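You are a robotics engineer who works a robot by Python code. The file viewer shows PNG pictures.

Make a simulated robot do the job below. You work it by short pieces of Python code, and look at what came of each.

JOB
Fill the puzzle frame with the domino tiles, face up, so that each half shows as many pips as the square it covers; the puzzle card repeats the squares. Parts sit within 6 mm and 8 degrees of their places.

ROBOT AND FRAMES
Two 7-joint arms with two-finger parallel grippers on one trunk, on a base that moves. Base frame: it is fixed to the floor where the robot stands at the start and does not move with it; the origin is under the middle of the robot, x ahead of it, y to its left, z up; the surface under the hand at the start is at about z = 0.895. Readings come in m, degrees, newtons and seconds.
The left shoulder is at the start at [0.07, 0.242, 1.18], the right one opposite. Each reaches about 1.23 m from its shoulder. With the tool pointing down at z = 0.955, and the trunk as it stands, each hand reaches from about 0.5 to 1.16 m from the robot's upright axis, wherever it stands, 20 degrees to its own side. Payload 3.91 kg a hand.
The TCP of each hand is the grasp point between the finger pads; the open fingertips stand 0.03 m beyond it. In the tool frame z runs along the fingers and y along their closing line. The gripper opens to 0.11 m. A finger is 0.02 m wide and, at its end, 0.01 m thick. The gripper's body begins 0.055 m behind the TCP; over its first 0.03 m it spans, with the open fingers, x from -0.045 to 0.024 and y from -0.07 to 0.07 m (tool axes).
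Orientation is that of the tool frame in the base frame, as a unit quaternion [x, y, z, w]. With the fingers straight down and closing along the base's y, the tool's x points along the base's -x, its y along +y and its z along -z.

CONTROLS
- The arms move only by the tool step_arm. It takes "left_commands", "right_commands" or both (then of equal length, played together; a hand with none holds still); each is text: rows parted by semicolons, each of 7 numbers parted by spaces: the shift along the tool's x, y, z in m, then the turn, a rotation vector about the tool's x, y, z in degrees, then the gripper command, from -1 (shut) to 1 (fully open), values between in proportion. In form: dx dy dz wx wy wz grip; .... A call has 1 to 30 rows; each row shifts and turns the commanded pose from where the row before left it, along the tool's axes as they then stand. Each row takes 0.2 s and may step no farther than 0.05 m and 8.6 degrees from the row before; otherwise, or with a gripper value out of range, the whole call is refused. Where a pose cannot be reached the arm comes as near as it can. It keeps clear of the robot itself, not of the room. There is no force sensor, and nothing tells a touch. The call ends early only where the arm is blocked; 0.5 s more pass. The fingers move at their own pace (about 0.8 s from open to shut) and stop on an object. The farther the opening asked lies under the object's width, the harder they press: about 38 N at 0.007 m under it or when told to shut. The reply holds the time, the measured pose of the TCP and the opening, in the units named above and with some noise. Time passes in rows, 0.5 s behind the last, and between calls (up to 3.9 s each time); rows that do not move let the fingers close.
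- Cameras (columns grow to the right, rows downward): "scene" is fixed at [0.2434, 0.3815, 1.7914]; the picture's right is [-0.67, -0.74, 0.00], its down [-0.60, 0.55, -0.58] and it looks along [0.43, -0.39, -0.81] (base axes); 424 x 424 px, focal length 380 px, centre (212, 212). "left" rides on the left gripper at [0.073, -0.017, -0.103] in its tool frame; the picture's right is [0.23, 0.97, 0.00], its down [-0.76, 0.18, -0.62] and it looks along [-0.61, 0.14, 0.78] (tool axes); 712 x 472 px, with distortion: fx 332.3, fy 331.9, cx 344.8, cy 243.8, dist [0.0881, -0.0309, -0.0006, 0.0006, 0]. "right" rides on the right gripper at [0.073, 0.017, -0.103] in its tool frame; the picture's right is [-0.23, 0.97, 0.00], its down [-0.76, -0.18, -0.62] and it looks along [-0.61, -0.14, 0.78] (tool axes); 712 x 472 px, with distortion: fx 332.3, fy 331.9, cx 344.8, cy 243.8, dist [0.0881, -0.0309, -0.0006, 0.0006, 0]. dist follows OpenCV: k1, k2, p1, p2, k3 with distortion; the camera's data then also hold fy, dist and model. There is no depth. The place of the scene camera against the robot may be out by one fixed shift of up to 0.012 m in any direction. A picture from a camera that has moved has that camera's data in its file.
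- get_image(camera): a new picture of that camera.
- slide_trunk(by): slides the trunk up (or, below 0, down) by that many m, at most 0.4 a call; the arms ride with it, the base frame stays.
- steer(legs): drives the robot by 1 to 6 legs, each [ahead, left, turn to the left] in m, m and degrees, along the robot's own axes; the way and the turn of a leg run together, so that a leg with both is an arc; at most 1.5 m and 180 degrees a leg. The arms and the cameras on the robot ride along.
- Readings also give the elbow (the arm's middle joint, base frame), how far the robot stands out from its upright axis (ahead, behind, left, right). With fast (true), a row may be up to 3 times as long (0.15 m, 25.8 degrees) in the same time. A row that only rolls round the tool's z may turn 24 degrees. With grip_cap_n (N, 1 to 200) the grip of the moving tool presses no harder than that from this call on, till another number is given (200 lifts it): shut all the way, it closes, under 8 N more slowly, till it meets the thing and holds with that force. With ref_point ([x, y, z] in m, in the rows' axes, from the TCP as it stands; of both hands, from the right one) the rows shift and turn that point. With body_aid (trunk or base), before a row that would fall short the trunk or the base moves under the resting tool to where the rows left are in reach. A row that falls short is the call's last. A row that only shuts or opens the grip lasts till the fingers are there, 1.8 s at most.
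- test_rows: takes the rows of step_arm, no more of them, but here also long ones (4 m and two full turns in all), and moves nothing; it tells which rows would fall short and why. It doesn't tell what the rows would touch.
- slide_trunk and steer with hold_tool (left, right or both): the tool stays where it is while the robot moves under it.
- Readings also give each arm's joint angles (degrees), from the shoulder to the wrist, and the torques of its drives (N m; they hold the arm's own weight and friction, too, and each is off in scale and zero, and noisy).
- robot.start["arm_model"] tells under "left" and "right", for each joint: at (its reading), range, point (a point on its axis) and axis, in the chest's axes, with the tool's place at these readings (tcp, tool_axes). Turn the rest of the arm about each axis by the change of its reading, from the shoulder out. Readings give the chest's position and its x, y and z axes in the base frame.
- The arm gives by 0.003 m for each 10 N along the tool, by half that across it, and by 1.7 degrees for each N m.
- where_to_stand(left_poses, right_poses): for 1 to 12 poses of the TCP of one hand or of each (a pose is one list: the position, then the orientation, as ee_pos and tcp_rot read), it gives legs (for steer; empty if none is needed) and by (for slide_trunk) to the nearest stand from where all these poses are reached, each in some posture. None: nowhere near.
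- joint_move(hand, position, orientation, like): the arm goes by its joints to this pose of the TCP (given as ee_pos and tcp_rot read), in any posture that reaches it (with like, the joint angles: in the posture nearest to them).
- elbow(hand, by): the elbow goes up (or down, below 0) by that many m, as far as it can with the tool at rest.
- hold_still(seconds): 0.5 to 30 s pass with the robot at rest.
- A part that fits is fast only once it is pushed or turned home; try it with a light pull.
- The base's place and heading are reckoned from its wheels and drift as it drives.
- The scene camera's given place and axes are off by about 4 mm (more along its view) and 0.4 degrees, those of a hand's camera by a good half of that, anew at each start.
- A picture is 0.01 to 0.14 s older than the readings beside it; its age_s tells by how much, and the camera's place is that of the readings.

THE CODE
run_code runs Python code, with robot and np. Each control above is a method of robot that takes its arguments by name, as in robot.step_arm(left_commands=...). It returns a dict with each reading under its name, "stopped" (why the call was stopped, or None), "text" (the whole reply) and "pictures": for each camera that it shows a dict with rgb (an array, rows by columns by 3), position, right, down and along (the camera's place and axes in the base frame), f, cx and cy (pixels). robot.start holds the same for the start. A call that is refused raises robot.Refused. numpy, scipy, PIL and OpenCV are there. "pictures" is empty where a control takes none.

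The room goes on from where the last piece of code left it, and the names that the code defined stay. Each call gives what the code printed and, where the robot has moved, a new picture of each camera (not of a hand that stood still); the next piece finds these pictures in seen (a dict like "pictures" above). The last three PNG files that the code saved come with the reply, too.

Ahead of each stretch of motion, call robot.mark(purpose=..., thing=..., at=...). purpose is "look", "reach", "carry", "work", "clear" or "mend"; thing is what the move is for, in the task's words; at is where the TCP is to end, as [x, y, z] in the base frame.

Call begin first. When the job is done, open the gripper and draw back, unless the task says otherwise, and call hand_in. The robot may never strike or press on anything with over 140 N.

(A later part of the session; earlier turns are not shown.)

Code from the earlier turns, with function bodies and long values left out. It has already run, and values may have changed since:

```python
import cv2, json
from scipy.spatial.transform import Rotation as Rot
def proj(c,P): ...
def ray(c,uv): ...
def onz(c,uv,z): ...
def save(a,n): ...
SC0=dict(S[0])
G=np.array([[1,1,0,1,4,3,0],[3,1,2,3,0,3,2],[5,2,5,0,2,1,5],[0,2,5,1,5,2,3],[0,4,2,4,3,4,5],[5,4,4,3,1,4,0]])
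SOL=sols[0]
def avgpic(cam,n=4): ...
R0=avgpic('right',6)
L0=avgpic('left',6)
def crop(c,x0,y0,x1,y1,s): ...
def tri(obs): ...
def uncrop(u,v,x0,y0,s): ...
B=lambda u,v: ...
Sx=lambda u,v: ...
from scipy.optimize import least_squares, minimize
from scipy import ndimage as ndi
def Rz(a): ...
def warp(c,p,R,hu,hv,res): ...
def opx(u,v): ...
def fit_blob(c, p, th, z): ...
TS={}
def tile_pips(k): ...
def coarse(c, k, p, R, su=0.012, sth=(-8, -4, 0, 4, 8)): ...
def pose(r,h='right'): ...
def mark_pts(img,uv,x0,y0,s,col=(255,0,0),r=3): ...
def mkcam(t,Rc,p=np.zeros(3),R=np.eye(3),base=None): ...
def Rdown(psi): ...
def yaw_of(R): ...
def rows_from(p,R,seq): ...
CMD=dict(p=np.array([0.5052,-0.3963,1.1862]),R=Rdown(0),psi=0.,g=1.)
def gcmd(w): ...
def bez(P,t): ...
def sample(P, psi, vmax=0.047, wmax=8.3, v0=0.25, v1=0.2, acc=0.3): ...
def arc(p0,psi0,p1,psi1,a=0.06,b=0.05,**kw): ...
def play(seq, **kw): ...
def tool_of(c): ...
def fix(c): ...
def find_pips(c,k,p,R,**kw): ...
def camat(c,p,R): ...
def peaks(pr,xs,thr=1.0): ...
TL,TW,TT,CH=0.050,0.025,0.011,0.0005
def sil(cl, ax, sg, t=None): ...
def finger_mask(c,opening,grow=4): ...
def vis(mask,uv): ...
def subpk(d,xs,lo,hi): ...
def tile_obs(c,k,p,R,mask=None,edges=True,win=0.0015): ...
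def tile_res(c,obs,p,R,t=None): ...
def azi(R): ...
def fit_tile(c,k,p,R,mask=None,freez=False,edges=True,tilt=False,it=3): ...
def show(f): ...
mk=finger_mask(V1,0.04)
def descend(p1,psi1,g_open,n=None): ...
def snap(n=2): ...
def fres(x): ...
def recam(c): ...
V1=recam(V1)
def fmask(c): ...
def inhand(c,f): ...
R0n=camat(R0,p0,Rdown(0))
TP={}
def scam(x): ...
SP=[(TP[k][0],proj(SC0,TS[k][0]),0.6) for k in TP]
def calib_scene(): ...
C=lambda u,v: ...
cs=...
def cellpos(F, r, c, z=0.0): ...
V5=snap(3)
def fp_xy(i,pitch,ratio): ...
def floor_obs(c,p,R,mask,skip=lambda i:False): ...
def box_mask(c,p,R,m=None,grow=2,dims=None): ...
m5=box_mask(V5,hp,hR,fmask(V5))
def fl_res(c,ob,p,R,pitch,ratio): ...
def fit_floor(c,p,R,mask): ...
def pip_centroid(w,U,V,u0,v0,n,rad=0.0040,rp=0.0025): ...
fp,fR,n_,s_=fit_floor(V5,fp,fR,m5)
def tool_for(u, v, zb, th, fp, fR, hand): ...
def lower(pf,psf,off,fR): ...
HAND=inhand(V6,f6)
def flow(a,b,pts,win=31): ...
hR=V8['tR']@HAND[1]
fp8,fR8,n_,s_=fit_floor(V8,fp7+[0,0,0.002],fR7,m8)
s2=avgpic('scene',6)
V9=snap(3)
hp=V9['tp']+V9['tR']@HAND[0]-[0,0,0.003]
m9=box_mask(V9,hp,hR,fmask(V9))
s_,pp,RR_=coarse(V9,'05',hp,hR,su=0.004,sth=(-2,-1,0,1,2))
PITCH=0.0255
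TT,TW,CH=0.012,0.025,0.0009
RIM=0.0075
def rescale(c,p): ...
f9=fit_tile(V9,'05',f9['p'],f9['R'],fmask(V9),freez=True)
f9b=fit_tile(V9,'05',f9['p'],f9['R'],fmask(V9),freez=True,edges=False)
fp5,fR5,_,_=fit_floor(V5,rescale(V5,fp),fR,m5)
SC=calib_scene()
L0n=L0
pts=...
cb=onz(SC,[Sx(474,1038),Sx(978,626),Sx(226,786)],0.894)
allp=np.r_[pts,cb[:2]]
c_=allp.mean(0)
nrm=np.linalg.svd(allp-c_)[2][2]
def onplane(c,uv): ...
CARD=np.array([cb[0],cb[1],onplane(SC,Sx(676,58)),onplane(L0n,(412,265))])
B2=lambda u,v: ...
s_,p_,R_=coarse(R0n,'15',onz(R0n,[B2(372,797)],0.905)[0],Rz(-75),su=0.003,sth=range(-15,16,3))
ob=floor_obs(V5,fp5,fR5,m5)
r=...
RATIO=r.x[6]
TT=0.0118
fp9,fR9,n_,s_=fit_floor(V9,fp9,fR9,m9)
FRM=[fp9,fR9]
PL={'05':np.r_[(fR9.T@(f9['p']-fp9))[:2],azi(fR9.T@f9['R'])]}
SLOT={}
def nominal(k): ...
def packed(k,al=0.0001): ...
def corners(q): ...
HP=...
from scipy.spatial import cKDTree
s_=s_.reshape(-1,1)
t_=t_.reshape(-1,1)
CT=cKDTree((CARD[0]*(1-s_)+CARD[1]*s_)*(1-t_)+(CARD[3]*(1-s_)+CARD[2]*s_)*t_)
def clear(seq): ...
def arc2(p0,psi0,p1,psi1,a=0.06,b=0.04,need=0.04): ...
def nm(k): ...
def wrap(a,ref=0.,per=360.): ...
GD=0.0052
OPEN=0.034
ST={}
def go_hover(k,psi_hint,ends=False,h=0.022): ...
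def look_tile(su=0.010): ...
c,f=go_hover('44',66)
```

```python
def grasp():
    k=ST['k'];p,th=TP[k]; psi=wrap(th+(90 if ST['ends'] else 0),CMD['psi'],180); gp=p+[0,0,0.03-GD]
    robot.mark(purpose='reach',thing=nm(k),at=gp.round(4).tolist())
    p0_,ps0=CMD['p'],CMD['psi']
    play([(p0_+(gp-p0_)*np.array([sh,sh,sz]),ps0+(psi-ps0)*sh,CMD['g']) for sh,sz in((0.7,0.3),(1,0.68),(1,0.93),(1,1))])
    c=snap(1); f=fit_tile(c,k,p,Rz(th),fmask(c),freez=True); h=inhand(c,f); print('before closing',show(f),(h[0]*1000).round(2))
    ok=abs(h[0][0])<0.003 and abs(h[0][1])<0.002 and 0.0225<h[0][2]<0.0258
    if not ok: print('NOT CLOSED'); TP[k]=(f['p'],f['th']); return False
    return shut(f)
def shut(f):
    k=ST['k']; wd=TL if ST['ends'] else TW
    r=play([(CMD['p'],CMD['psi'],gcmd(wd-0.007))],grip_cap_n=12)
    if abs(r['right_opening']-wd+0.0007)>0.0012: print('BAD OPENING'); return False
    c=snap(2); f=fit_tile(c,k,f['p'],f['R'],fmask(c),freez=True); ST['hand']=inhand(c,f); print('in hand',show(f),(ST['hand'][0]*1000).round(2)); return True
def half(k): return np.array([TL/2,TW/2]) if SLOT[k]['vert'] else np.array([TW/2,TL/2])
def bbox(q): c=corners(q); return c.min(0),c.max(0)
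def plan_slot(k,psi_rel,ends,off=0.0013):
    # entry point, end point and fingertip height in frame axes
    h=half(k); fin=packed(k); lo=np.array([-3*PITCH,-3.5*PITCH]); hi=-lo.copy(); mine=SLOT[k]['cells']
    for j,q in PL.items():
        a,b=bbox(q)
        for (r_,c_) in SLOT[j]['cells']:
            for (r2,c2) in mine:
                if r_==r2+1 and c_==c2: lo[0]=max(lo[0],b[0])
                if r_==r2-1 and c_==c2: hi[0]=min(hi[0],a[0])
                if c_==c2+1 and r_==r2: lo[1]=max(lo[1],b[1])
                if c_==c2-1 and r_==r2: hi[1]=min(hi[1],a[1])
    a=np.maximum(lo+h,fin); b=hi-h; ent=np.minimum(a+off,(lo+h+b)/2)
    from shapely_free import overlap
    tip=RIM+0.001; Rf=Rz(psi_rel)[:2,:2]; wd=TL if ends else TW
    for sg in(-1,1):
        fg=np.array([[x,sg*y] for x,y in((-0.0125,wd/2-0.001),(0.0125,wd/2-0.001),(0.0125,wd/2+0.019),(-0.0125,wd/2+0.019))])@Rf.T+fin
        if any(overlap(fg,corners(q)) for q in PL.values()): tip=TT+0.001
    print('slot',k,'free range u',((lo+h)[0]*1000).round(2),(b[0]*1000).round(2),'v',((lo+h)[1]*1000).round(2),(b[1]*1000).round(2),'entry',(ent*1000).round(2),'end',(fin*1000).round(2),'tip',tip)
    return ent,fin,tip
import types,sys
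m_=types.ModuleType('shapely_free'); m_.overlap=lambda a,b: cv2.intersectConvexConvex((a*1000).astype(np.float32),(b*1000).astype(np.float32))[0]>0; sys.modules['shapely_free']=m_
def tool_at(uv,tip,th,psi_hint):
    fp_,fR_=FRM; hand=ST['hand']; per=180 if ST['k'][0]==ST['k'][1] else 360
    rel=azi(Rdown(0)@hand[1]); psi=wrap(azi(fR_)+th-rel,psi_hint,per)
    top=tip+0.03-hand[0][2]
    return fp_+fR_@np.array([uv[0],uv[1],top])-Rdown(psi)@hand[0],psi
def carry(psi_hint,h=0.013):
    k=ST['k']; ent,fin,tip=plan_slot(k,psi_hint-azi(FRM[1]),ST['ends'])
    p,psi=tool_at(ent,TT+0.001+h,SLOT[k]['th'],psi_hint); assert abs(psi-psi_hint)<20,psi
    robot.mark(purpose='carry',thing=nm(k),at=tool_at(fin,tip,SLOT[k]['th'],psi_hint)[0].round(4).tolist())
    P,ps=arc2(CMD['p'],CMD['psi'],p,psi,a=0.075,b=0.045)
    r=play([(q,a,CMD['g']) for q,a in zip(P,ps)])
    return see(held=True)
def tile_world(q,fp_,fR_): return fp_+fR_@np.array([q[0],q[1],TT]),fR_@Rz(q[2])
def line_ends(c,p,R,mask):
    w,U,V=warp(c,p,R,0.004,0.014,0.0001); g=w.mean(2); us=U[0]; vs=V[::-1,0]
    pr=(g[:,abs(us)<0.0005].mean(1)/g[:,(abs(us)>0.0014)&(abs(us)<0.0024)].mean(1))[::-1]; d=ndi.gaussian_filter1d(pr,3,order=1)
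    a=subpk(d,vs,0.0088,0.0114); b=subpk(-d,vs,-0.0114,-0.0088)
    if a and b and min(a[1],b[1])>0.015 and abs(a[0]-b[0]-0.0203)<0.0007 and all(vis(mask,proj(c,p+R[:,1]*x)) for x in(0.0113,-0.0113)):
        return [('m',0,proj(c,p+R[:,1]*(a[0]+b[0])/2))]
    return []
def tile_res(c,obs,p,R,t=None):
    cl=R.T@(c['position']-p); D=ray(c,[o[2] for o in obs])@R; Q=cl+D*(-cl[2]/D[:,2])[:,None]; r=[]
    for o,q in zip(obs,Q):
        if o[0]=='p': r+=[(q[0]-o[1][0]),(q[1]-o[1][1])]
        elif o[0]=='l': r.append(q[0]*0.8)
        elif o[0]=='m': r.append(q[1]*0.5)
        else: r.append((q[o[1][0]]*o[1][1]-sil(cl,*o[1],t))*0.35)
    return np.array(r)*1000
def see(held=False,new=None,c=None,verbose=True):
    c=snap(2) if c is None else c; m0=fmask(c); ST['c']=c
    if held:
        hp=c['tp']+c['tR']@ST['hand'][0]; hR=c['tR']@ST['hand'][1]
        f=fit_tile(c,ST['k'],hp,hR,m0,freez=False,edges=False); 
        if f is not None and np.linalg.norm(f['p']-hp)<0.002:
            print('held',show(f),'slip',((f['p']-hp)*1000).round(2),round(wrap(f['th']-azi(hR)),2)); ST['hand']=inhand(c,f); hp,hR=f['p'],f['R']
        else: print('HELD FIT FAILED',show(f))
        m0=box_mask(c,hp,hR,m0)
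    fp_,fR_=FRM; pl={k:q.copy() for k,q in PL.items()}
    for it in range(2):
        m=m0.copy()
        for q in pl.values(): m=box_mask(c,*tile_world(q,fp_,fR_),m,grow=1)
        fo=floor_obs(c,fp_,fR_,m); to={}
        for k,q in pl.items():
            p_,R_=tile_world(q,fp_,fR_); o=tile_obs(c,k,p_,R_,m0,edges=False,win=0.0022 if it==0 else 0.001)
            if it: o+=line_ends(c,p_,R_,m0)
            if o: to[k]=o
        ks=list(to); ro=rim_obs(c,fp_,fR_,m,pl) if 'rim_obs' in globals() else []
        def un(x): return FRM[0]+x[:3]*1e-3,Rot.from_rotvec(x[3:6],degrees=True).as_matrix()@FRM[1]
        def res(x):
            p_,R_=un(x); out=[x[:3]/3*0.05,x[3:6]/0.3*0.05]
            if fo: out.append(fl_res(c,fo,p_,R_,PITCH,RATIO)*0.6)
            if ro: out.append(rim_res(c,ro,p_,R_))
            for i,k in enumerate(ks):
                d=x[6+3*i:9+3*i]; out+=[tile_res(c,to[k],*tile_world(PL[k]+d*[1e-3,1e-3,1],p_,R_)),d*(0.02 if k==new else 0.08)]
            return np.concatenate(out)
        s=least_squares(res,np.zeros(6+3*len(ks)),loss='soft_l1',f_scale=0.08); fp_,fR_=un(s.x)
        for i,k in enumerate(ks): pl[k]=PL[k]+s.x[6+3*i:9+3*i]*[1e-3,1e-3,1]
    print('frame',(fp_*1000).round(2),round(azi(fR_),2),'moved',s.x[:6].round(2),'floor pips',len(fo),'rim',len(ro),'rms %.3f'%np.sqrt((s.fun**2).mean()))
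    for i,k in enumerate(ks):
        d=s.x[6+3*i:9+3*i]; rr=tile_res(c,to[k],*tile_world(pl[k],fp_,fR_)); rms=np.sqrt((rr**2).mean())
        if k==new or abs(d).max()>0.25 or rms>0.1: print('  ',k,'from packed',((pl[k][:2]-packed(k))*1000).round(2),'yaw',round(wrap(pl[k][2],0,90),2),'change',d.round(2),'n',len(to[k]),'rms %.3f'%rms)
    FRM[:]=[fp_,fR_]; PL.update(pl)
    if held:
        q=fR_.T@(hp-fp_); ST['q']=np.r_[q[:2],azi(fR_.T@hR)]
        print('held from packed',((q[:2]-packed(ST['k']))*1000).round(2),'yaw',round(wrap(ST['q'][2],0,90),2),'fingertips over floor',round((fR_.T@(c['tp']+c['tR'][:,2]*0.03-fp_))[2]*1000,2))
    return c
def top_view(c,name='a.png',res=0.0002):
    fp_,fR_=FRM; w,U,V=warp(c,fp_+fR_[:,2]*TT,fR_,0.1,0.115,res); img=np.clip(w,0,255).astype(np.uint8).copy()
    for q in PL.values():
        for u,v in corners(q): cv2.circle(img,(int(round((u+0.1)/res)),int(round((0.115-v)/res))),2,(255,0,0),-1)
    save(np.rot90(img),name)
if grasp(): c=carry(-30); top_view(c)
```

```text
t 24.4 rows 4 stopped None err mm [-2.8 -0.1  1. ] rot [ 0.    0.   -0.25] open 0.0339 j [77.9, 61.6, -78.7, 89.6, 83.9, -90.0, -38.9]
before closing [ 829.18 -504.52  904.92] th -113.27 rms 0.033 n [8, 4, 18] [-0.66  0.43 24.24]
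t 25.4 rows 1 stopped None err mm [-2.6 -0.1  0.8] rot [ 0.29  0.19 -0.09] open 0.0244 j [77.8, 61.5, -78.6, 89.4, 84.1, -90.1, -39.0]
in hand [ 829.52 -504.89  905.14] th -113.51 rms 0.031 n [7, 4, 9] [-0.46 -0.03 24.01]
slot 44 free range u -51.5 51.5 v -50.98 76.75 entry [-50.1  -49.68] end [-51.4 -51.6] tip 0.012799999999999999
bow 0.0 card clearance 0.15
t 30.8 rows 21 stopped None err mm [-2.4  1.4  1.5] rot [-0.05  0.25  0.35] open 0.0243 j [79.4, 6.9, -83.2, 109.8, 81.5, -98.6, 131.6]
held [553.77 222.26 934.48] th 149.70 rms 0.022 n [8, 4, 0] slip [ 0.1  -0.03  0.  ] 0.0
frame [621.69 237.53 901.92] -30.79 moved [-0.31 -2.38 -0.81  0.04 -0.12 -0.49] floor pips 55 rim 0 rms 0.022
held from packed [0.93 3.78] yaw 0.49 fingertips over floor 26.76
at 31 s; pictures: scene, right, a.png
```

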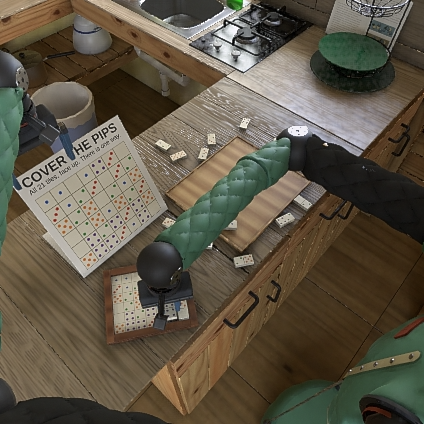

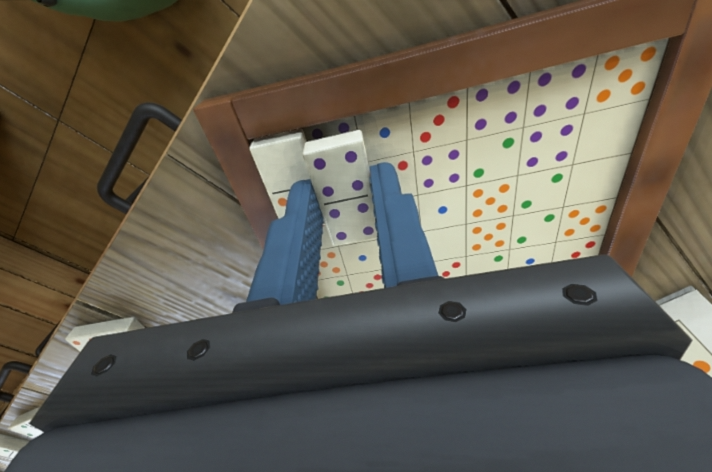

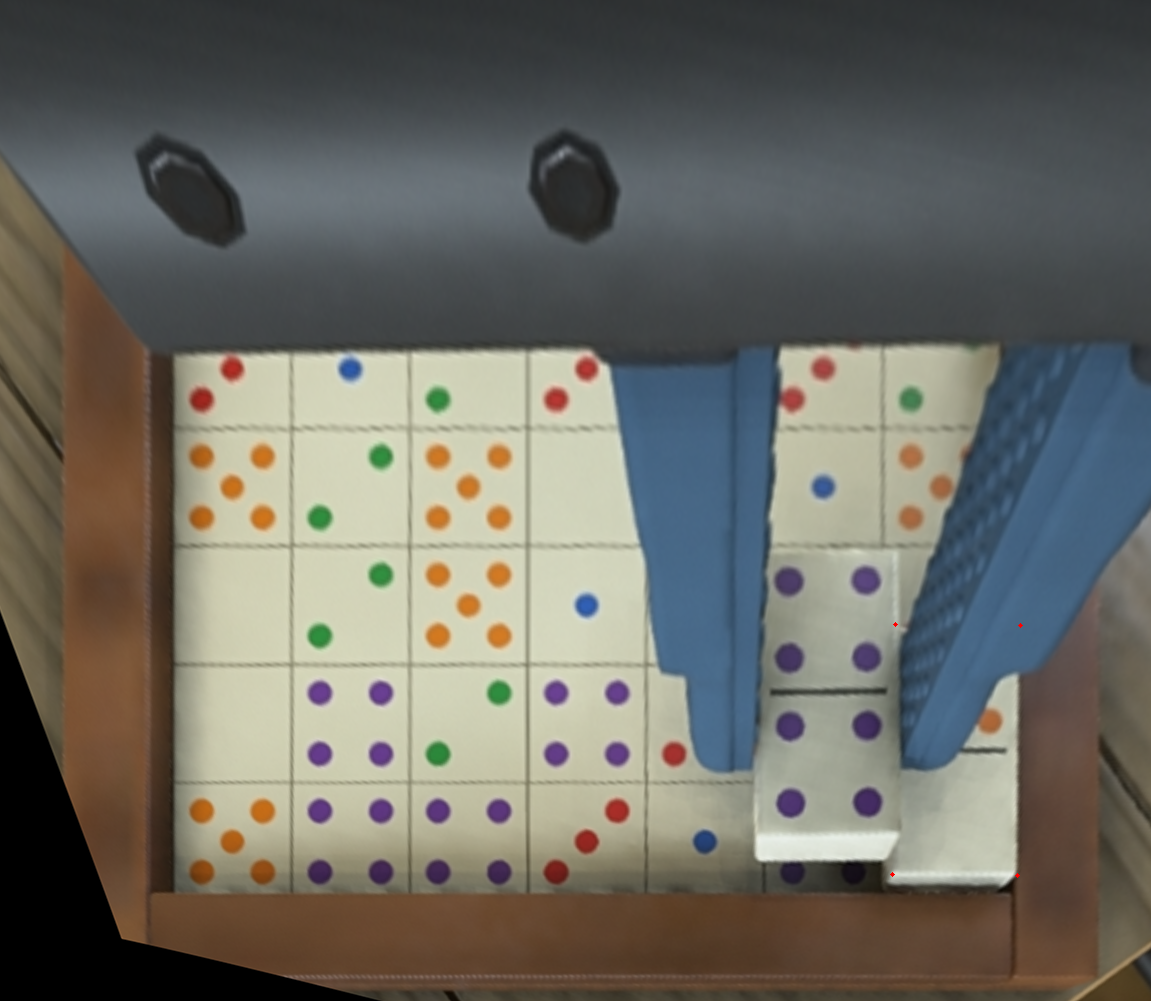

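```python
r=robot.hold_still(seconds=1.0); print(r['time'],(np.array(r['right_ee_pos'])-CMD['p'])*1000)
c=see(held=True)
s3=avgpic('scene',4)
print(flow(s2['rgb'],s3['rgb'],[(106,272),(110,340),(120,300),(125,325),(90,230)],15).round(2))
```

```text
31.8 [-2.58045065  1.55244211  1.61177325]
held [553.77 222.26 934.48] th 149.70 rms 0.022 n [8, 4, 0] slip [0. 0. 0.] -0.0
frame [621.83 237.32 901.86] -30.8 moved [ 0.15 -0.2  -0.06  0.02 -0.   -0.01] floor pips 55 rim 0 rms 0.017
held from packed [0.71 3.88] yaw 0.5 fingertips over floor 26.84
pos sd [0. 0. 0.] [0. 0. 0.]
[[ 0.02 -0.02]
 [ 0.09 -0.01]
 [-0.03  0.  ]
 [ 0.04 -0.05]
 [-0.    0.  ]]
at 32 s; pictures: scene
```

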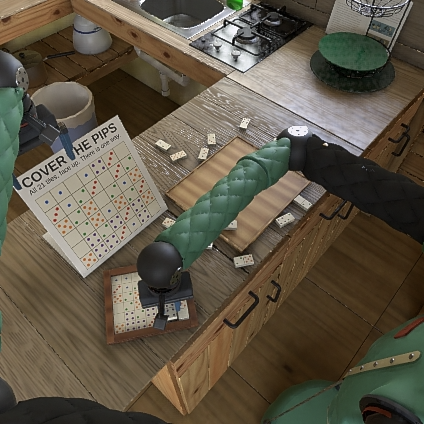

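```python
def stage1():
    k=ST['k']; ent,fin,tip=plan_slot(k,CMD['psi']-azi(FRM[1]),ST['ends'])
    p,psi=tool_at(ent,TT+0.0015+(TT-(0.03-ST['hand'][0][2])),SLOT[k]['th'],CMD['psi'])
    p0_,ps0=CMD['p'],CMD['psi']
    play([(p0_+(p-p0_)*s,ps0+(psi-ps0)*s,CMD['g']) for s in(0.7,1)])
    return see(held=True)
c=stage1()
```

```text
slot 44 free range u -51.5 51.5 v -50.98 76.75 entry [-50.1  -49.68] end [-51.4 -51.6] tip 0.012799999999999999
t 32.5 rows 2 stopped None err mm [-4.1  0.8  1.4] rot [-0.16  0.28  0.27] open 0.0243 j [78.9, 7.2, -83.7, 110.0, 81.0, -98.3, 132.0]
held [553.29 220.28 926.75] th 149.20 rms 0.023 n [8, 4, 0] slip [-0. -0.  0.] 0.0
frame [622.02 237.92 902.39] -30.8 moved [ 0.19  0.6   0.53  0.04 -0.07 -0.  ] floor pips 52 rim 0 rms 0.018
held from packed [1.46 1.34] yaw 0.0 fingertips over floor 18.68
at 33 s; pictures: scene, right
```

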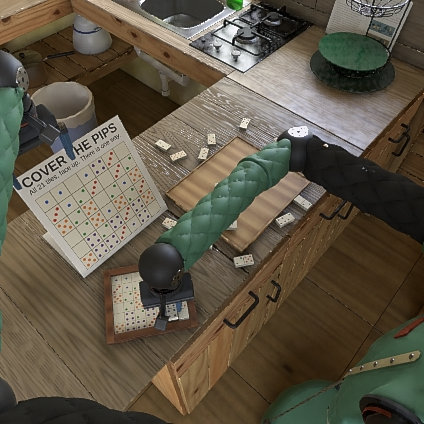

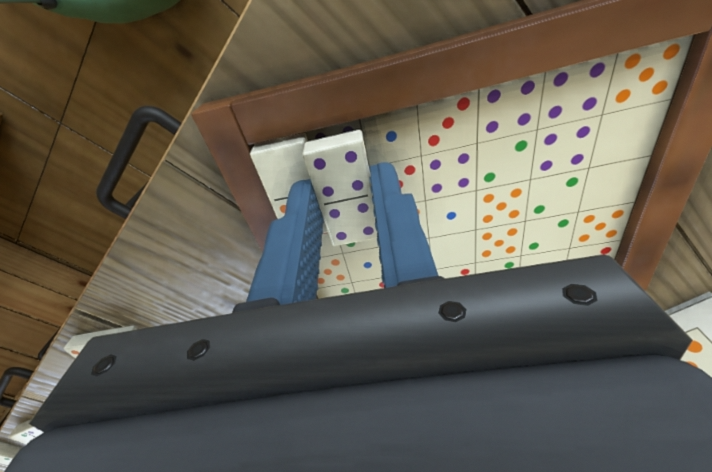

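```python
def insert(fin=None,ent=None):
    k=ST['k']; e_,f_,tip=plan_slot(k,CMD['psi']-azi(FRM[1]),ST['ends'])
    fin=f_ if fin is None else fin; ent=e_ if ent is None else ent
    pe,psi=tool_at(ent,tip,SLOT[k]['th'],CMD['psi']); pf,_=tool_at(fin,tip,SLOT[k]['th'],CMD['psi']); dz=CMD['p'][2]-pf[2]; up=np.array([0,0,dz])
    seq=[(pe+up*0.55,psi,CMD['g'])] if dz<0.008 else [(pe+up*0.72,psi,CMD['g']),(pe+up*0.35,psi,CMD['g'])]
    seq+=[(pe+up*0.08,psi,CMD['g']),((pe+pf)/2,psi,CMD['g']),(pf,psi,CMD['g'])]
    play(seq); ST['fin']=fin; ST['tip']=tip
    c=see(held=True); q=ST['q']; h=(FRM[1].T@(c['tp']+c['tR'][:,2]*0.03-FRM[0]))[2]
    return np.abs(q[:2]-fin).max()<0.0016 and abs(h-tip)<0.0016 and abs(wrap(q[2],0,90))<1.5
def release():
    k=ST['k']; robot.mark(purpose='clear',thing=nm(k),at=CMD['p'].round(4).tolist())
    play([(CMD['p'],CMD['psi'],gcmd(ST['open']))]); PL[k]=ST['q'].copy()
    c=see(new=k); p_,R_=tile_world(PL[k],*FRM); f=fit_tile(c,k,p_,R_,fmask(c),freez=True,edges=False,tilt=True)
    if f: print('free fit: top over floor %.2f'%((FRM[1].T@(f['p']-FRM[0]))[2]*1000),'tilt',np.degrees((FRM[1].T@f['R'][:,2])[:2]).round(1),f['n'])
    save(crop(c,210,50,490,270,4),'rel.png'); return c
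if insert(): c=release()
```

```text
slot 44 free range u -51.5 51.5 v -50.98 76.75 entry [-50.1  -49.68] end [-51.4 -51.6] tip 0.012799999999999999
t 33.6 rows 4 stopped None err mm [-2.1  0.  -0.9] rot [-0.05  0.25  0.27] open 0.0243 j [78.5, 7.3, -84.0, 110.2, 80.4, -98.1, 132.1]
held [551.38 219.9  920.86] th 149.19 rms 0.025 n [8, 4, 0] slip [0. 0. 0.] -0.01
frame [621.93 238.32 902.87] -30.81 moved [-0.09  0.4   0.48 -0.01  0.04 -0.01] floor pips 51 rim 0 rms 0.019
held from packed [ 0.28 -0.31] yaw -0.0 fingertips over floor 12.26
t 34.4 rows 1 stopped None err mm [-1.7 -0.2 -0.9] rot [-0.16  0.28 -0.2 ] open 0.0345 j [78.5, 7.3, -84.0, 110.2, 80.5, -98.1, 132.5]
frame [621.32 239.   902.97] -30.32 moved [-0.61  0.68  0.1   0.07 -0.05  0.5 ] floor pips 54 rim 0 rms 0.027
   05 from packed [0.87 0.13] yaw -0.56 change [-0.53 -0.38 -0.07] n 1 rms 0.003
   44 from packed [0.05 0.18] yaw 0.72 change [-0.23  0.49  0.73] n 13 rms 0.029
free fit: top over floor 11.35 tilt [-0.2 -0.1] [8, 4, 0]
at 34 s; pictures: scene, right, rel.png
```

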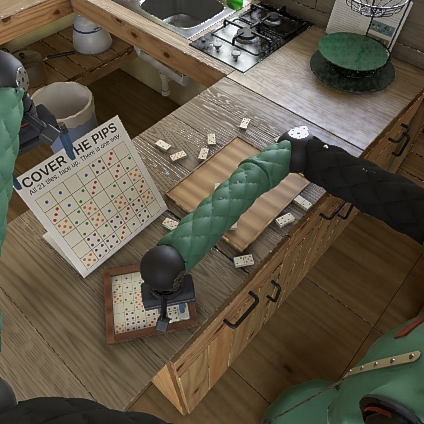

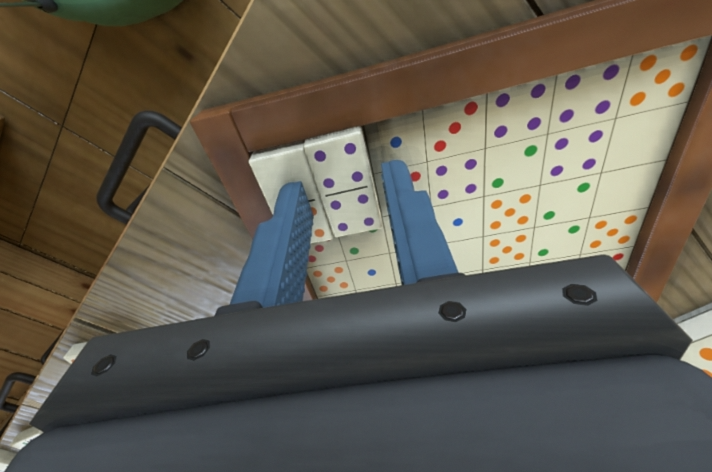

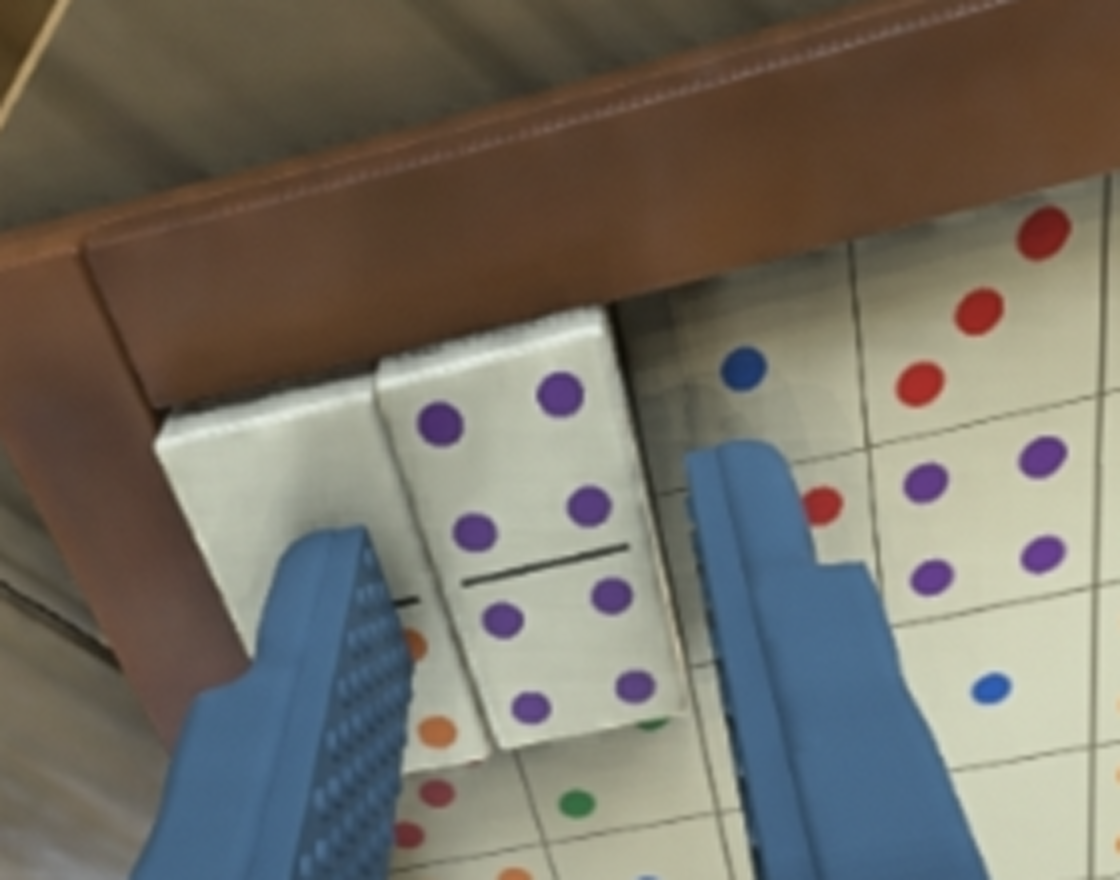

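```python
save(np.hstack([crop(R0,380,120,420,160,12),crop(SC0,295,162,335,202,12),crop(SC0,222,225,262,265,12)]),'a.png')
save(np.hstack([crop(R0,650,235,690,275,12),crop(SC0,150,175,190,215,12),crop(SC0,215,120,255,160,12)]),'b.png')
save(crop(V1,0,230,200,380,6),'c.png')
```

```text
at 34 s; pictures: a.png, b.png, c.png
```

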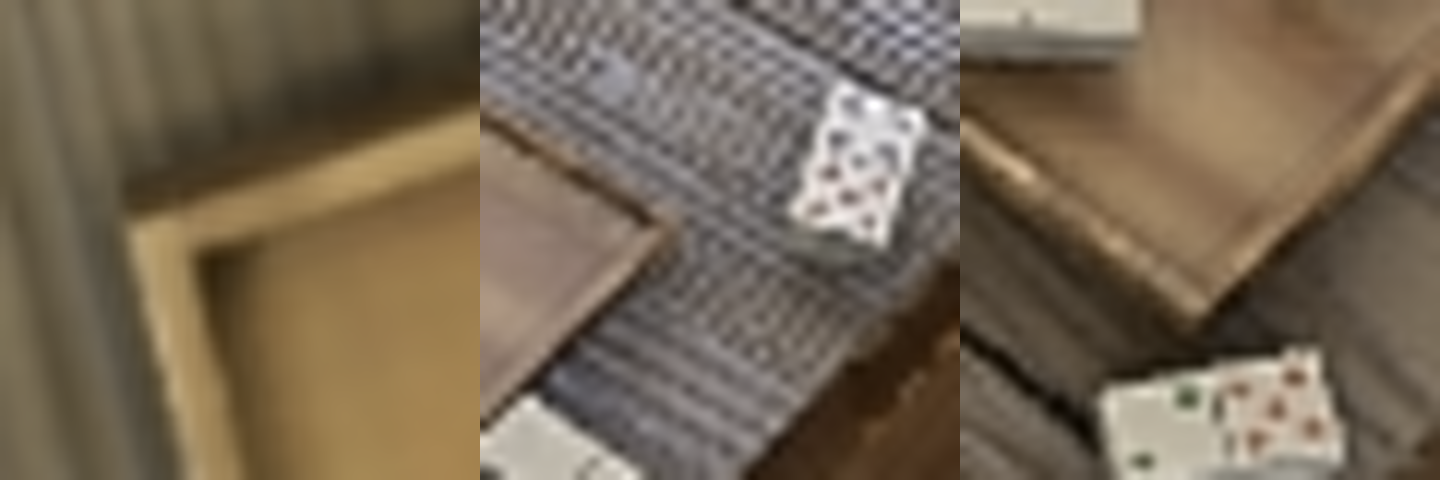

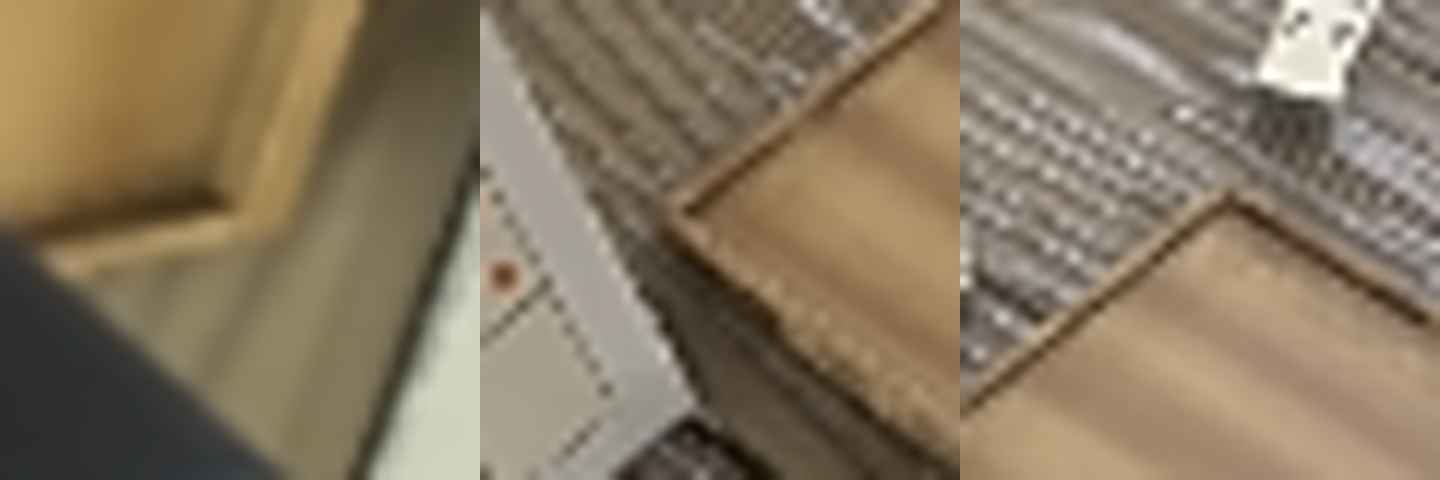

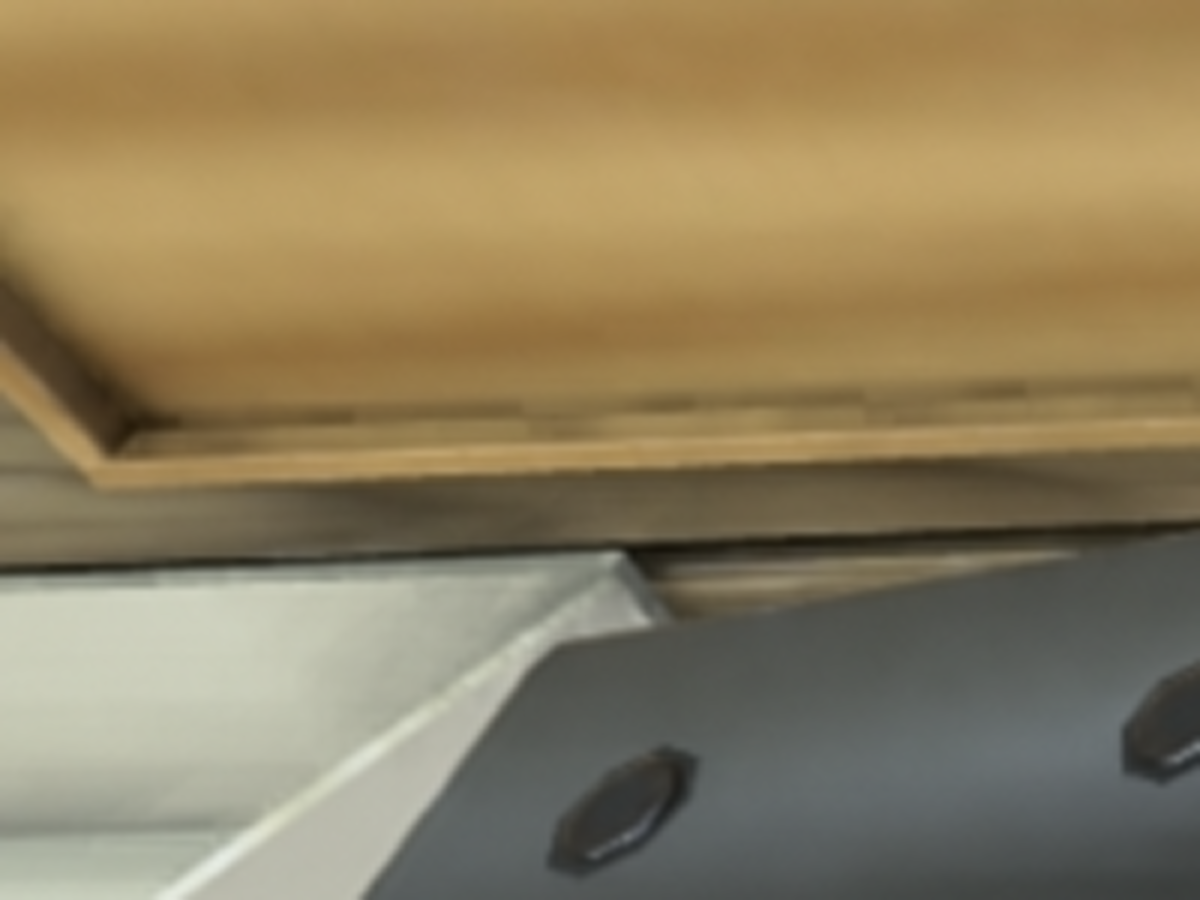

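```python
a=tri([(R0n,uncrop(125,228,380,120,12)),(SC,uncrop(683-480,228,295,162,12))]); print(a)
b=tri([(R0n,uncrop(285,238,650,235,12)),(SC,uncrop(662-480,208,150,175,12)),(V1,uncrop(96,490,0,230,6))]); print(b)
zt=(a[0][2]+b[0][2])/2
TRC=np.array([a[0],onz(SC,uncrop(1232-960,183,215,120,12),zt)[0],b[0],onz(SC,uncrop(1196-960,320,222,225,12),zt)[0]]); print(TRC)
def poly_dist(A_,B_):
    def d(P,Q):
        out=1e9
        for i in range(len(Q)):
            a,b=Q[i],Q[(i+1)%len(Q)]; t=np.clip((P-a)@(b-a)/((b-a)@(b-a)),0,1); out=min(out,np.linalg.norm(P-a-t[:,None]*(b-a),axis=1).min())
        return out
    return -1 if m_.overlap(A_,B_) else min(d(A_,B_),d(B_,A_))
def rims():
    T=TRC[:,:2];c=T.mean(0);out=[]
    for i in range(4):
        a,b=T[i],T[(i+1)%4]; n=np.array([-(b-a)[1],(b-a)[0]]);n/=np.linalg.norm(n); n*=np.sign(n@(c-a)); out.append(np.array([a,b,b+n*0.006,a+n*0.006]))
    return out
def finger_room(k,ends,op,shift=0.):
    p,th=TP[k]; R=Rz(th+(90 if ends else 0))[:2,:2]; obst=rims()+[corners(np.r_[v[0][:2],v[1]]) for j,v in TP.items() if v is not None and j!=k and j not in PL]
    return min(poly_dist(np.array([[x+shift,sg*y] for x,y in((-0.01,op/2),(0.01,op/2),(0.01,op/2+0.0105),(-0.01,op/2+0.0105))])@R.T+p[:2],o) for sg in(-1,1) for o in obst)
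for k in TP:
    if k not in PL: print(k,'side34 %.1f side31 %.1f ends59 %.1f'%(1000*finger_room(k,False,0.034),1000*finger_room(k,False,0.031),1000*finger_room(k,True,0.059)),'tile-rim %.1f'%(1000*min(poly_dist(corners(np.r_[TP[k][0][:2],TP[k][1]]),o) for o in rims())))
for s in(0.004,0.006,0.008): print(s,finger_room('13',False,0.031,s))
```

```text
(array([ 0.58831657, -0.36103906,  0.9012789 ]), [0.0008, 0.0008])
(array([0.85340133, 0.00355919, 0.9076238 ]), [0.0011, 0.0006, 0.001])
[[ 0.58831657 -0.36103906  0.9012789 ]
 [ 0.88396379 -0.33306839  0.90445135]
 [ 0.85340133  0.00355919  0.9076238 ]
 [ 0.55733295 -0.02195318  0.90445135]]
45 side34 27.2 side31 27.8 ends59 27.8 tile-rim 27.3
03 side34 71.2 side31 71.2 ends59 43.0 tile-rim 125.6
35 side34 41.8 side31 43.3 ends59 50.5 tile-rim 52.6
14 side34 47.7 side31 49.1 ends59 43.0 tile-rim 142.0
02 side34 17.3 side31 17.4 ends59 -1000.0 tile-rim 2.9
24 side34 -1000.0 side31 -1000.0 ends59 2.8 tile-rim 4.8
11 side34 4.3 side31 5.4 ends59 -1000.0 tile-rim 6.1
00 side34 0.5 side31 2.0 ends59 30.7 tile-rim 101.4
01 side34 17.4 side31 18.4 ends59 5.5 tile-rim 80.5
22 side34 54.1 side31 55.6 ends59 67.6 tile-rim 67.1
12 side34 40.2 side31 40.2 ends59 16.3 tile-rim 127.6
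55 side34 17.3 side31 18.6 ends59 29.8 tile-rim 62.6
13 side34 -1000.0 side31 -1000.0 ends59 -1000.0 tile-rim 4.0
23 side34 27.3 side31 28.4 ends59 5.9 tile-rim 27.3
04 side34 58.1 side31 57.8 ends59 26.9 tile-rim 41.9
33 side34 35.5 side31 37.0 ends59 45.1 tile-rim 46.4
34 side34 8.2 side31 9.1 ends59 -1000.0 tile-rim 4.5
25 side34 -1000.0 side31 0.6 ends59 29.6 tile-rim 14.1
15 side34 199.4 side31 199.7 ends59 175.0 tile-rim 219.6
0.004 0.0016532765090233785
0.006 0.002643881505083417
0.008 0.003634486501143341
at 34 s; pictures: none, as the robot has not moved
```

```python
def grip_point(k,psi): return TP[k][0]+Rz(psi)[:,0]*ST['shift']+[0,0,0.03-GD]
def go_hover(k,psi_hint,ends=False,h=0.022,shift=0.,op=None):
    p,th=TP[k]; psi=wrap(th+(90 if ends else 0),psi_hint,180)
    ST.clear(); ST.update(k=k,ends=ends,open=op or (0.059 if ends else OPEN),shift=shift)
    gp=grip_point(k,psi); robot.mark(purpose='reach',thing=nm(k),at=gp.round(4).tolist())
    P,ps=arc2(CMD['p'],CMD['psi'],gp+[0,0,GD+h],psi)
    play([(q,a,CMD['g'] if i<2 else gcmd(ST['open'])) for i,(q,a) in enumerate(zip(P,ps))])
    return look_tile()
def foot_view(name='foot.png',z=None):
    k=ST['k'];p,th=TP[k];c=ST['c']; psi=wrap(th+(90 if ST['ends'] else 0),CMD['psi'],180); gp=grip_point(k,psi); R=Rz(psi); res=0.00015
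    w,U,V=warp(c,np.r_[gp[:2],p[2]+0.002 if z is None else z],R,0.05,0.055,res); img=np.clip(w,0,255).astype(np.uint8).copy(); op=ST['open']
    for sg in(-1,1):
        P=np.array([[(x+0.05)/res,(0.055-sg*y)/res] for x,y in((-0.01,op/2),(0.01,op/2),(0.01,op/2+0.0105),(-0.01,op/2+0.0105))]).round().astype(np.int32); cv2.polylines(img,[P],True,(255,0,0),1)
    save(np.rot90(img),name)
def grasp():
    k=ST['k'];p,th=TP[k]; psi=wrap(th+(90 if ST['ends'] else 0),CMD['psi'],180); gp=grip_point(k,psi)
    robot.mark(purpose='reach',thing=nm(k),at=gp.round(4).tolist())
    p0_,ps0=CMD['p'],CMD['psi']
    play([(p0_+(gp-p0_)*np.array([sh,sh,sz]),ps0+(psi-ps0)*sh,CMD['g']) for sh,sz in((0.7,0.3),(1,0.68),(1,0.93),(1,1))])
    c=snap(1); f=fit_tile(c,k,p,Rz(th),fmask(c),freez=True); h=inhand(c,f); print('before closing',show(f),(h[0]*1000).round(2)); ST['f']=f
    ok=abs(h[0][0]-ST['shift'])<0.003 and abs(h[0][1])<0.002 and 0.0225<h[0][2]<0.0261
    if not ok: print('NOT CLOSED'); TP[k]=(f['p'],f['th']); return False
    return shut(f)
c,f=go_hover('13',-55,shift=0.007,op=0.031); foot_view()
```

```text
bow 0.0 card clearance 0.06
t 38.1 rows 16 stopped None err mm [-1.2  0.3  2.1] rot [-0.04  0.41  0.25] open 0.0315 j [81.5, 36.5, -78.8, 84.5, 82.4, -95.2, 101.8]
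13 match 0.94 [ 897.72 -191.38  904.94] th -56.35 rms 0.038 n [4, 4, 18] shift [-0.7 -0.5 -0.1]
at 38 s; pictures: scene, right, foot.png
```

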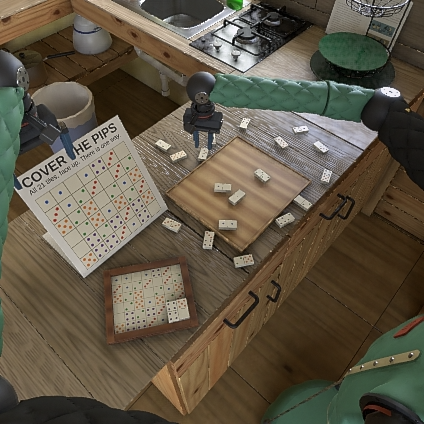

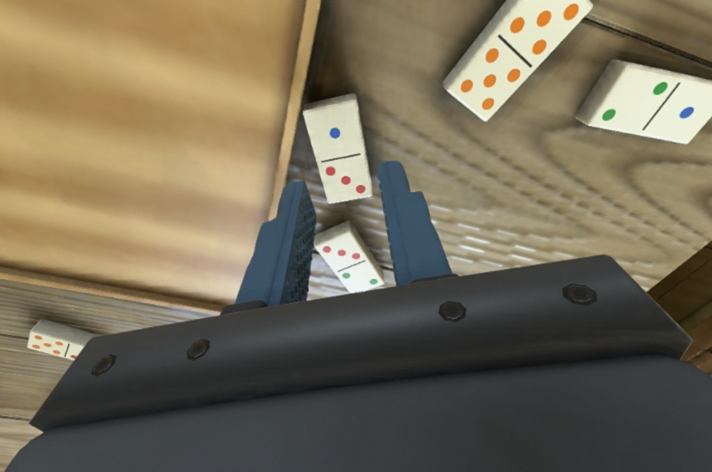

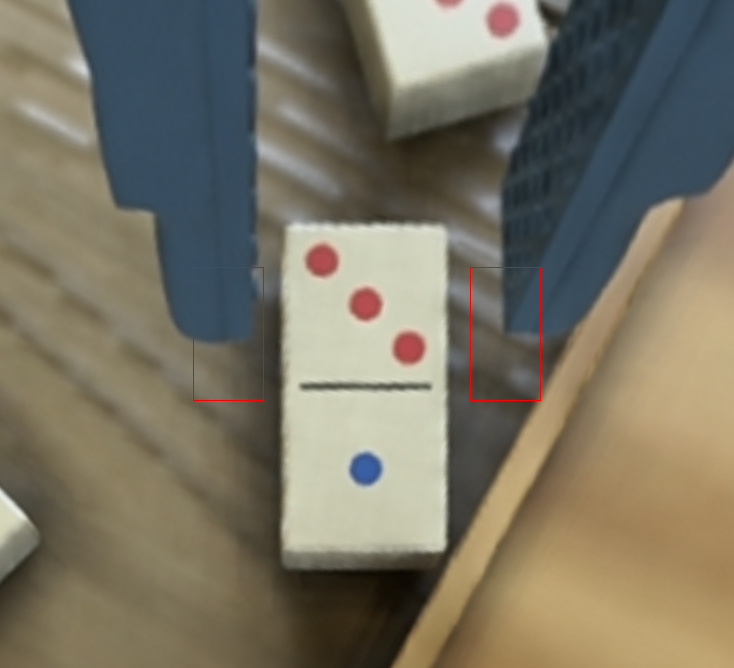

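```python
ST['shift']=0.012
if grasp(): c=carry(-30,h=0.0105)
```

```text
t 39.2 rows 4 stopped None err mm [-4.1  0.5  1.9] rot [-0.3   0.16 -0.01] open 0.0315 j [79.8, 36.8, -79.0, 84.3, 80.8, -93.6, 102.9]
before closing [ 898.58 -191.73  904.93] th -55.99 rms 0.045 n [4, 4, 15] [11.24  0.52 24.8 ]
t 40.4 rows 1 stopped None err mm [-3.6  0.3  1.7] rot [-0.2   0.11 -0.01] open 0.0245 j [79.7, 36.7, -79.0, 84.2, 80.9, -93.6, 102.7]
in hand [ 897.87 -191.68  905.23] th -56.37 rms 0.059 n [4, 4, 12] [11.67 -0.04 24.51]
slot 13 free range u -51.5 51.5 v -26.1 76.75 entry [-50.1 -24.8] end [-51.4 -26.5] tip 0.012799999999999999
bow 0.0 card clearance 0.049
t 43.9 rows 16 stopped None err mm [-4.3  0.5  1.1] rot [-0.3  0.2 -0.2] open 0.0245 j [79.8, 5.7, -83.4, 106.3, 81.3, -98.3, 129.9]
held [565.45 242.8  931.54] th -30.31 rms 0.014 n [4, 4, 0] slip [0.02 0.01 0.  ] 0.01
frame [623.46 238.22 901.46] -30.24 moved [ 2.14 -0.78 -1.51  0.09  0.2   0.07] floor pips 51 rim 0 rms 0.022
   05 from packed [ 0.94 -0.02] yaw -0.05 change [ 0.07 -0.15  0.51] n 9 rms 0.022
held from packed [-1.07  1.37] yaw -0.06 fingertips over floor 24.63
at 44 s; pictures: scene, right
```

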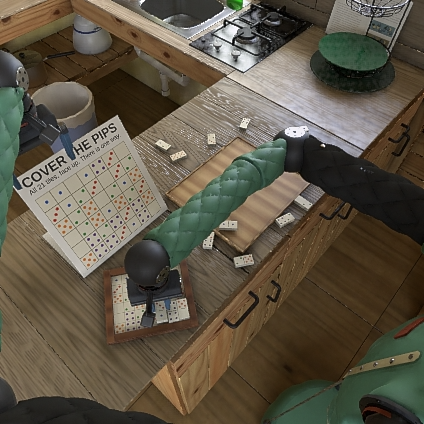

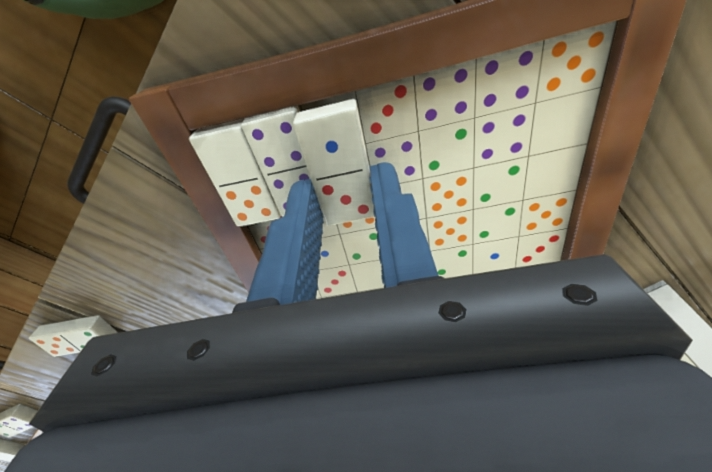

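```python
FRL=np.array([0.6216,0.2387,0.9029])
_ps=plan_slot
def plan_slot(k,psi_rel,ends,off=0.002): return _ps(k,psi_rel,ends,off)
def put(bl=(0.35,0.35,0.65),**kw):
    FRM[0]=FRM[0]+(FRL-FRM[0])*np.array(bl)
    if insert(**kw):
        a=FRM[0].copy(); c=release(); FRL[:]=FRL*0.3+0.7*(a+FRM[0])/2; return True
    print('NOT RELEASED'); save(crop(ST['c'],210,50,490,270,4),'rel.png'); return False
put()
```

```text
slot 13 free range u -51.5 51.5 v -26.11 76.75 entry [-49.4  -24.11] end [-51.4 -26.5] tip 0.012799999999999999
t 45.2 rows 5 stopped None err mm [-2.1  1.8  2.6] rot [-0.3   0.2  -0.26] open 0.0245 j [79.1, 6.0, -84.0, 106.2, 80.4, -97.7, 129.5]
held [565.04 241.29 920.66] th -30.25 rms 0.016 n [4, 4, 0] slip [-0. -0.  0.] -0.01
frame [621.65 238.67 902.43] -30.19 moved [-1.16  0.29  0.03 -0.03 -0.04  0.06] floor pips 46 rim 0 rms 0.019
held from packed [1.14 0.38] yaw -0.07 fingertips over floor 12.82
t 45.7 rows 1 stopped None err mm [-3.7  1.3  0.5] rot [-0.3   0.2   0.21] open 0.0312 j [79.1, 5.9, -84.0, 106.3, 80.5, -97.8, 129.1]
frame [622.79 238.12 902.05] -30.71 moved [ 1.14 -0.56 -0.38  0.05 -0.04 -0.53] floor pips 47 rim 0 rms 0.019
   13 from packed [0.01 0.01] yaw 0.33 change [-1.13 -0.37  0.4 ] n 9 rms 0.013
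free fit: top over floor 11.32 tilt [-0.3  0.1] [4, 4, 0]
at 46 s; pictures: scene, right, rel.png
```

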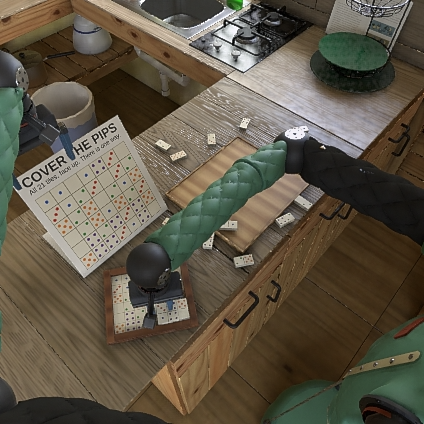

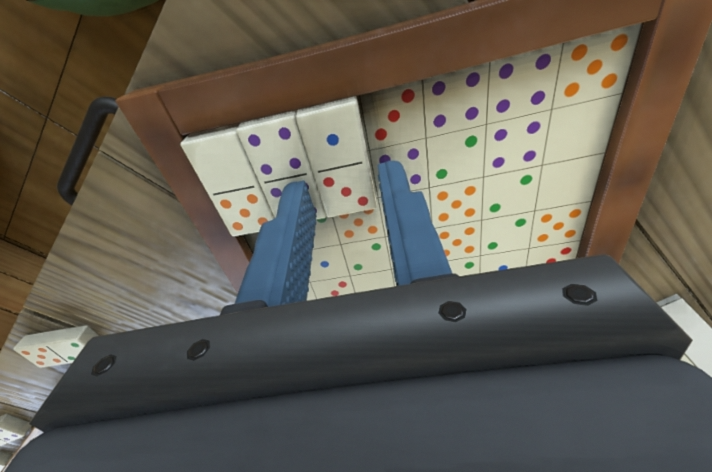

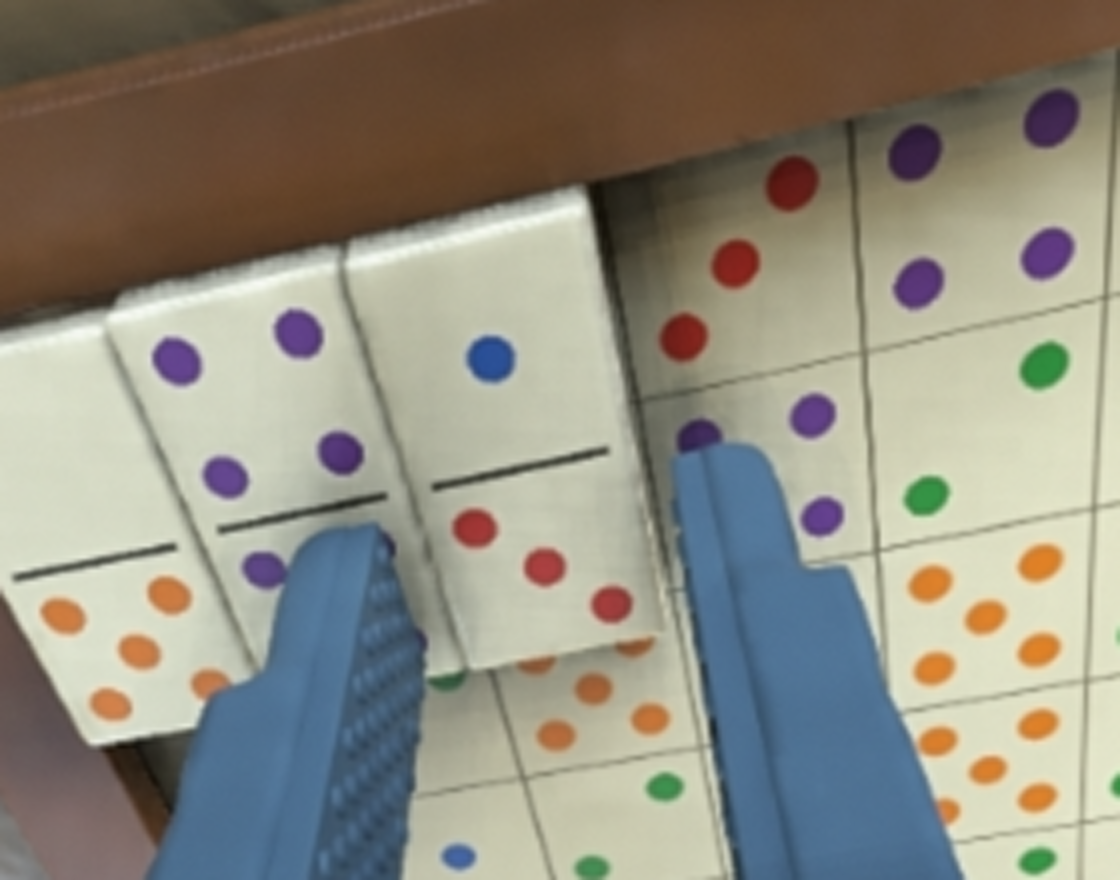

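```python
c=ST['c']; sc=0.0256/PITCH; PITCH=0.0256; TT=0.0119
new0=c['position']+(FRM[0]-c['position'])*sc; FRL=np.array([0.6221,0.2385,0.9024])+(new0-FRM[0]); FRM[0]=new0
see(c=c,new='13'); print({k:((q[:2]-packed(k))*1000).round(2) for k,q in PL.items()},FRL)
HIST=[]
def put(bl=(0.55,0.55,0.7),**kw):
    HIST.append(FRM[0].copy()); FRM[0]=FRM[0]+(FRL-FRM[0])*np.array(bl)
    if insert(**kw):
        HIST.append(FRM[0].copy()); c=release(); HIST.append(FRM[0].copy()); FRL[:]=FRL*0.5+0.5*np.mean(HIST[-3:],0); return True
    print('NOT RELEASED'); save(crop(ST['c'],210,50,490,270,4),'rel.png'); return False
_carry=carry
def carry(psi_hint,h=0.0105):
    FRM[0]=FRL.copy(); FRM[1]=Rz(FYAW); return _carry(psi_hint,h)
FYAW=-30.5
c,f=go_hover('34',130); foot_view()
```

```text
frame [623.19 237.92 901.48] -30.72 moved [-0.01 -0.    0.01 -0.01  0.   -0.  ] floor pips 47 rim 0 rms 0.017
   05 from packed [ 1.05 -0.01] yaw 0.11 change [-0.21 -0.27  0.  ] n 9 rms 0.022
   44 from packed [0.05 0.16] yaw 0.44 change [-0.25 -0.18 -0.  ] n 9 rms 0.015
   13 from packed [0.09 0.26] yaw 0.33 change [-0.22 -0.1   0.  ] n 9 rms 0.021
{'05': array([ 1.05, -0.01]), '44': array([0.05, 0.16]), '13': array([0.09, 0.26])} [0.6225047  0.23830548 0.90182188]
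bow 0.0 card clearance 0.126
t 50.7 rows 23 stopped None err mm [-4.4 -1.2  0.3] rot [0.1  0.21 0.21] open 0.0345 j [83.1, 29.7, -85.3, 115.7, 84.6, -93.5, -44.5]
34 match 0.94 [647.54  16.57 905.35] th 129.25 rms 0.029 n [7, 4, 18] shift [ 1.7 -1.4  0.4]
at 51 s; pictures: scene, right, foot.png
```

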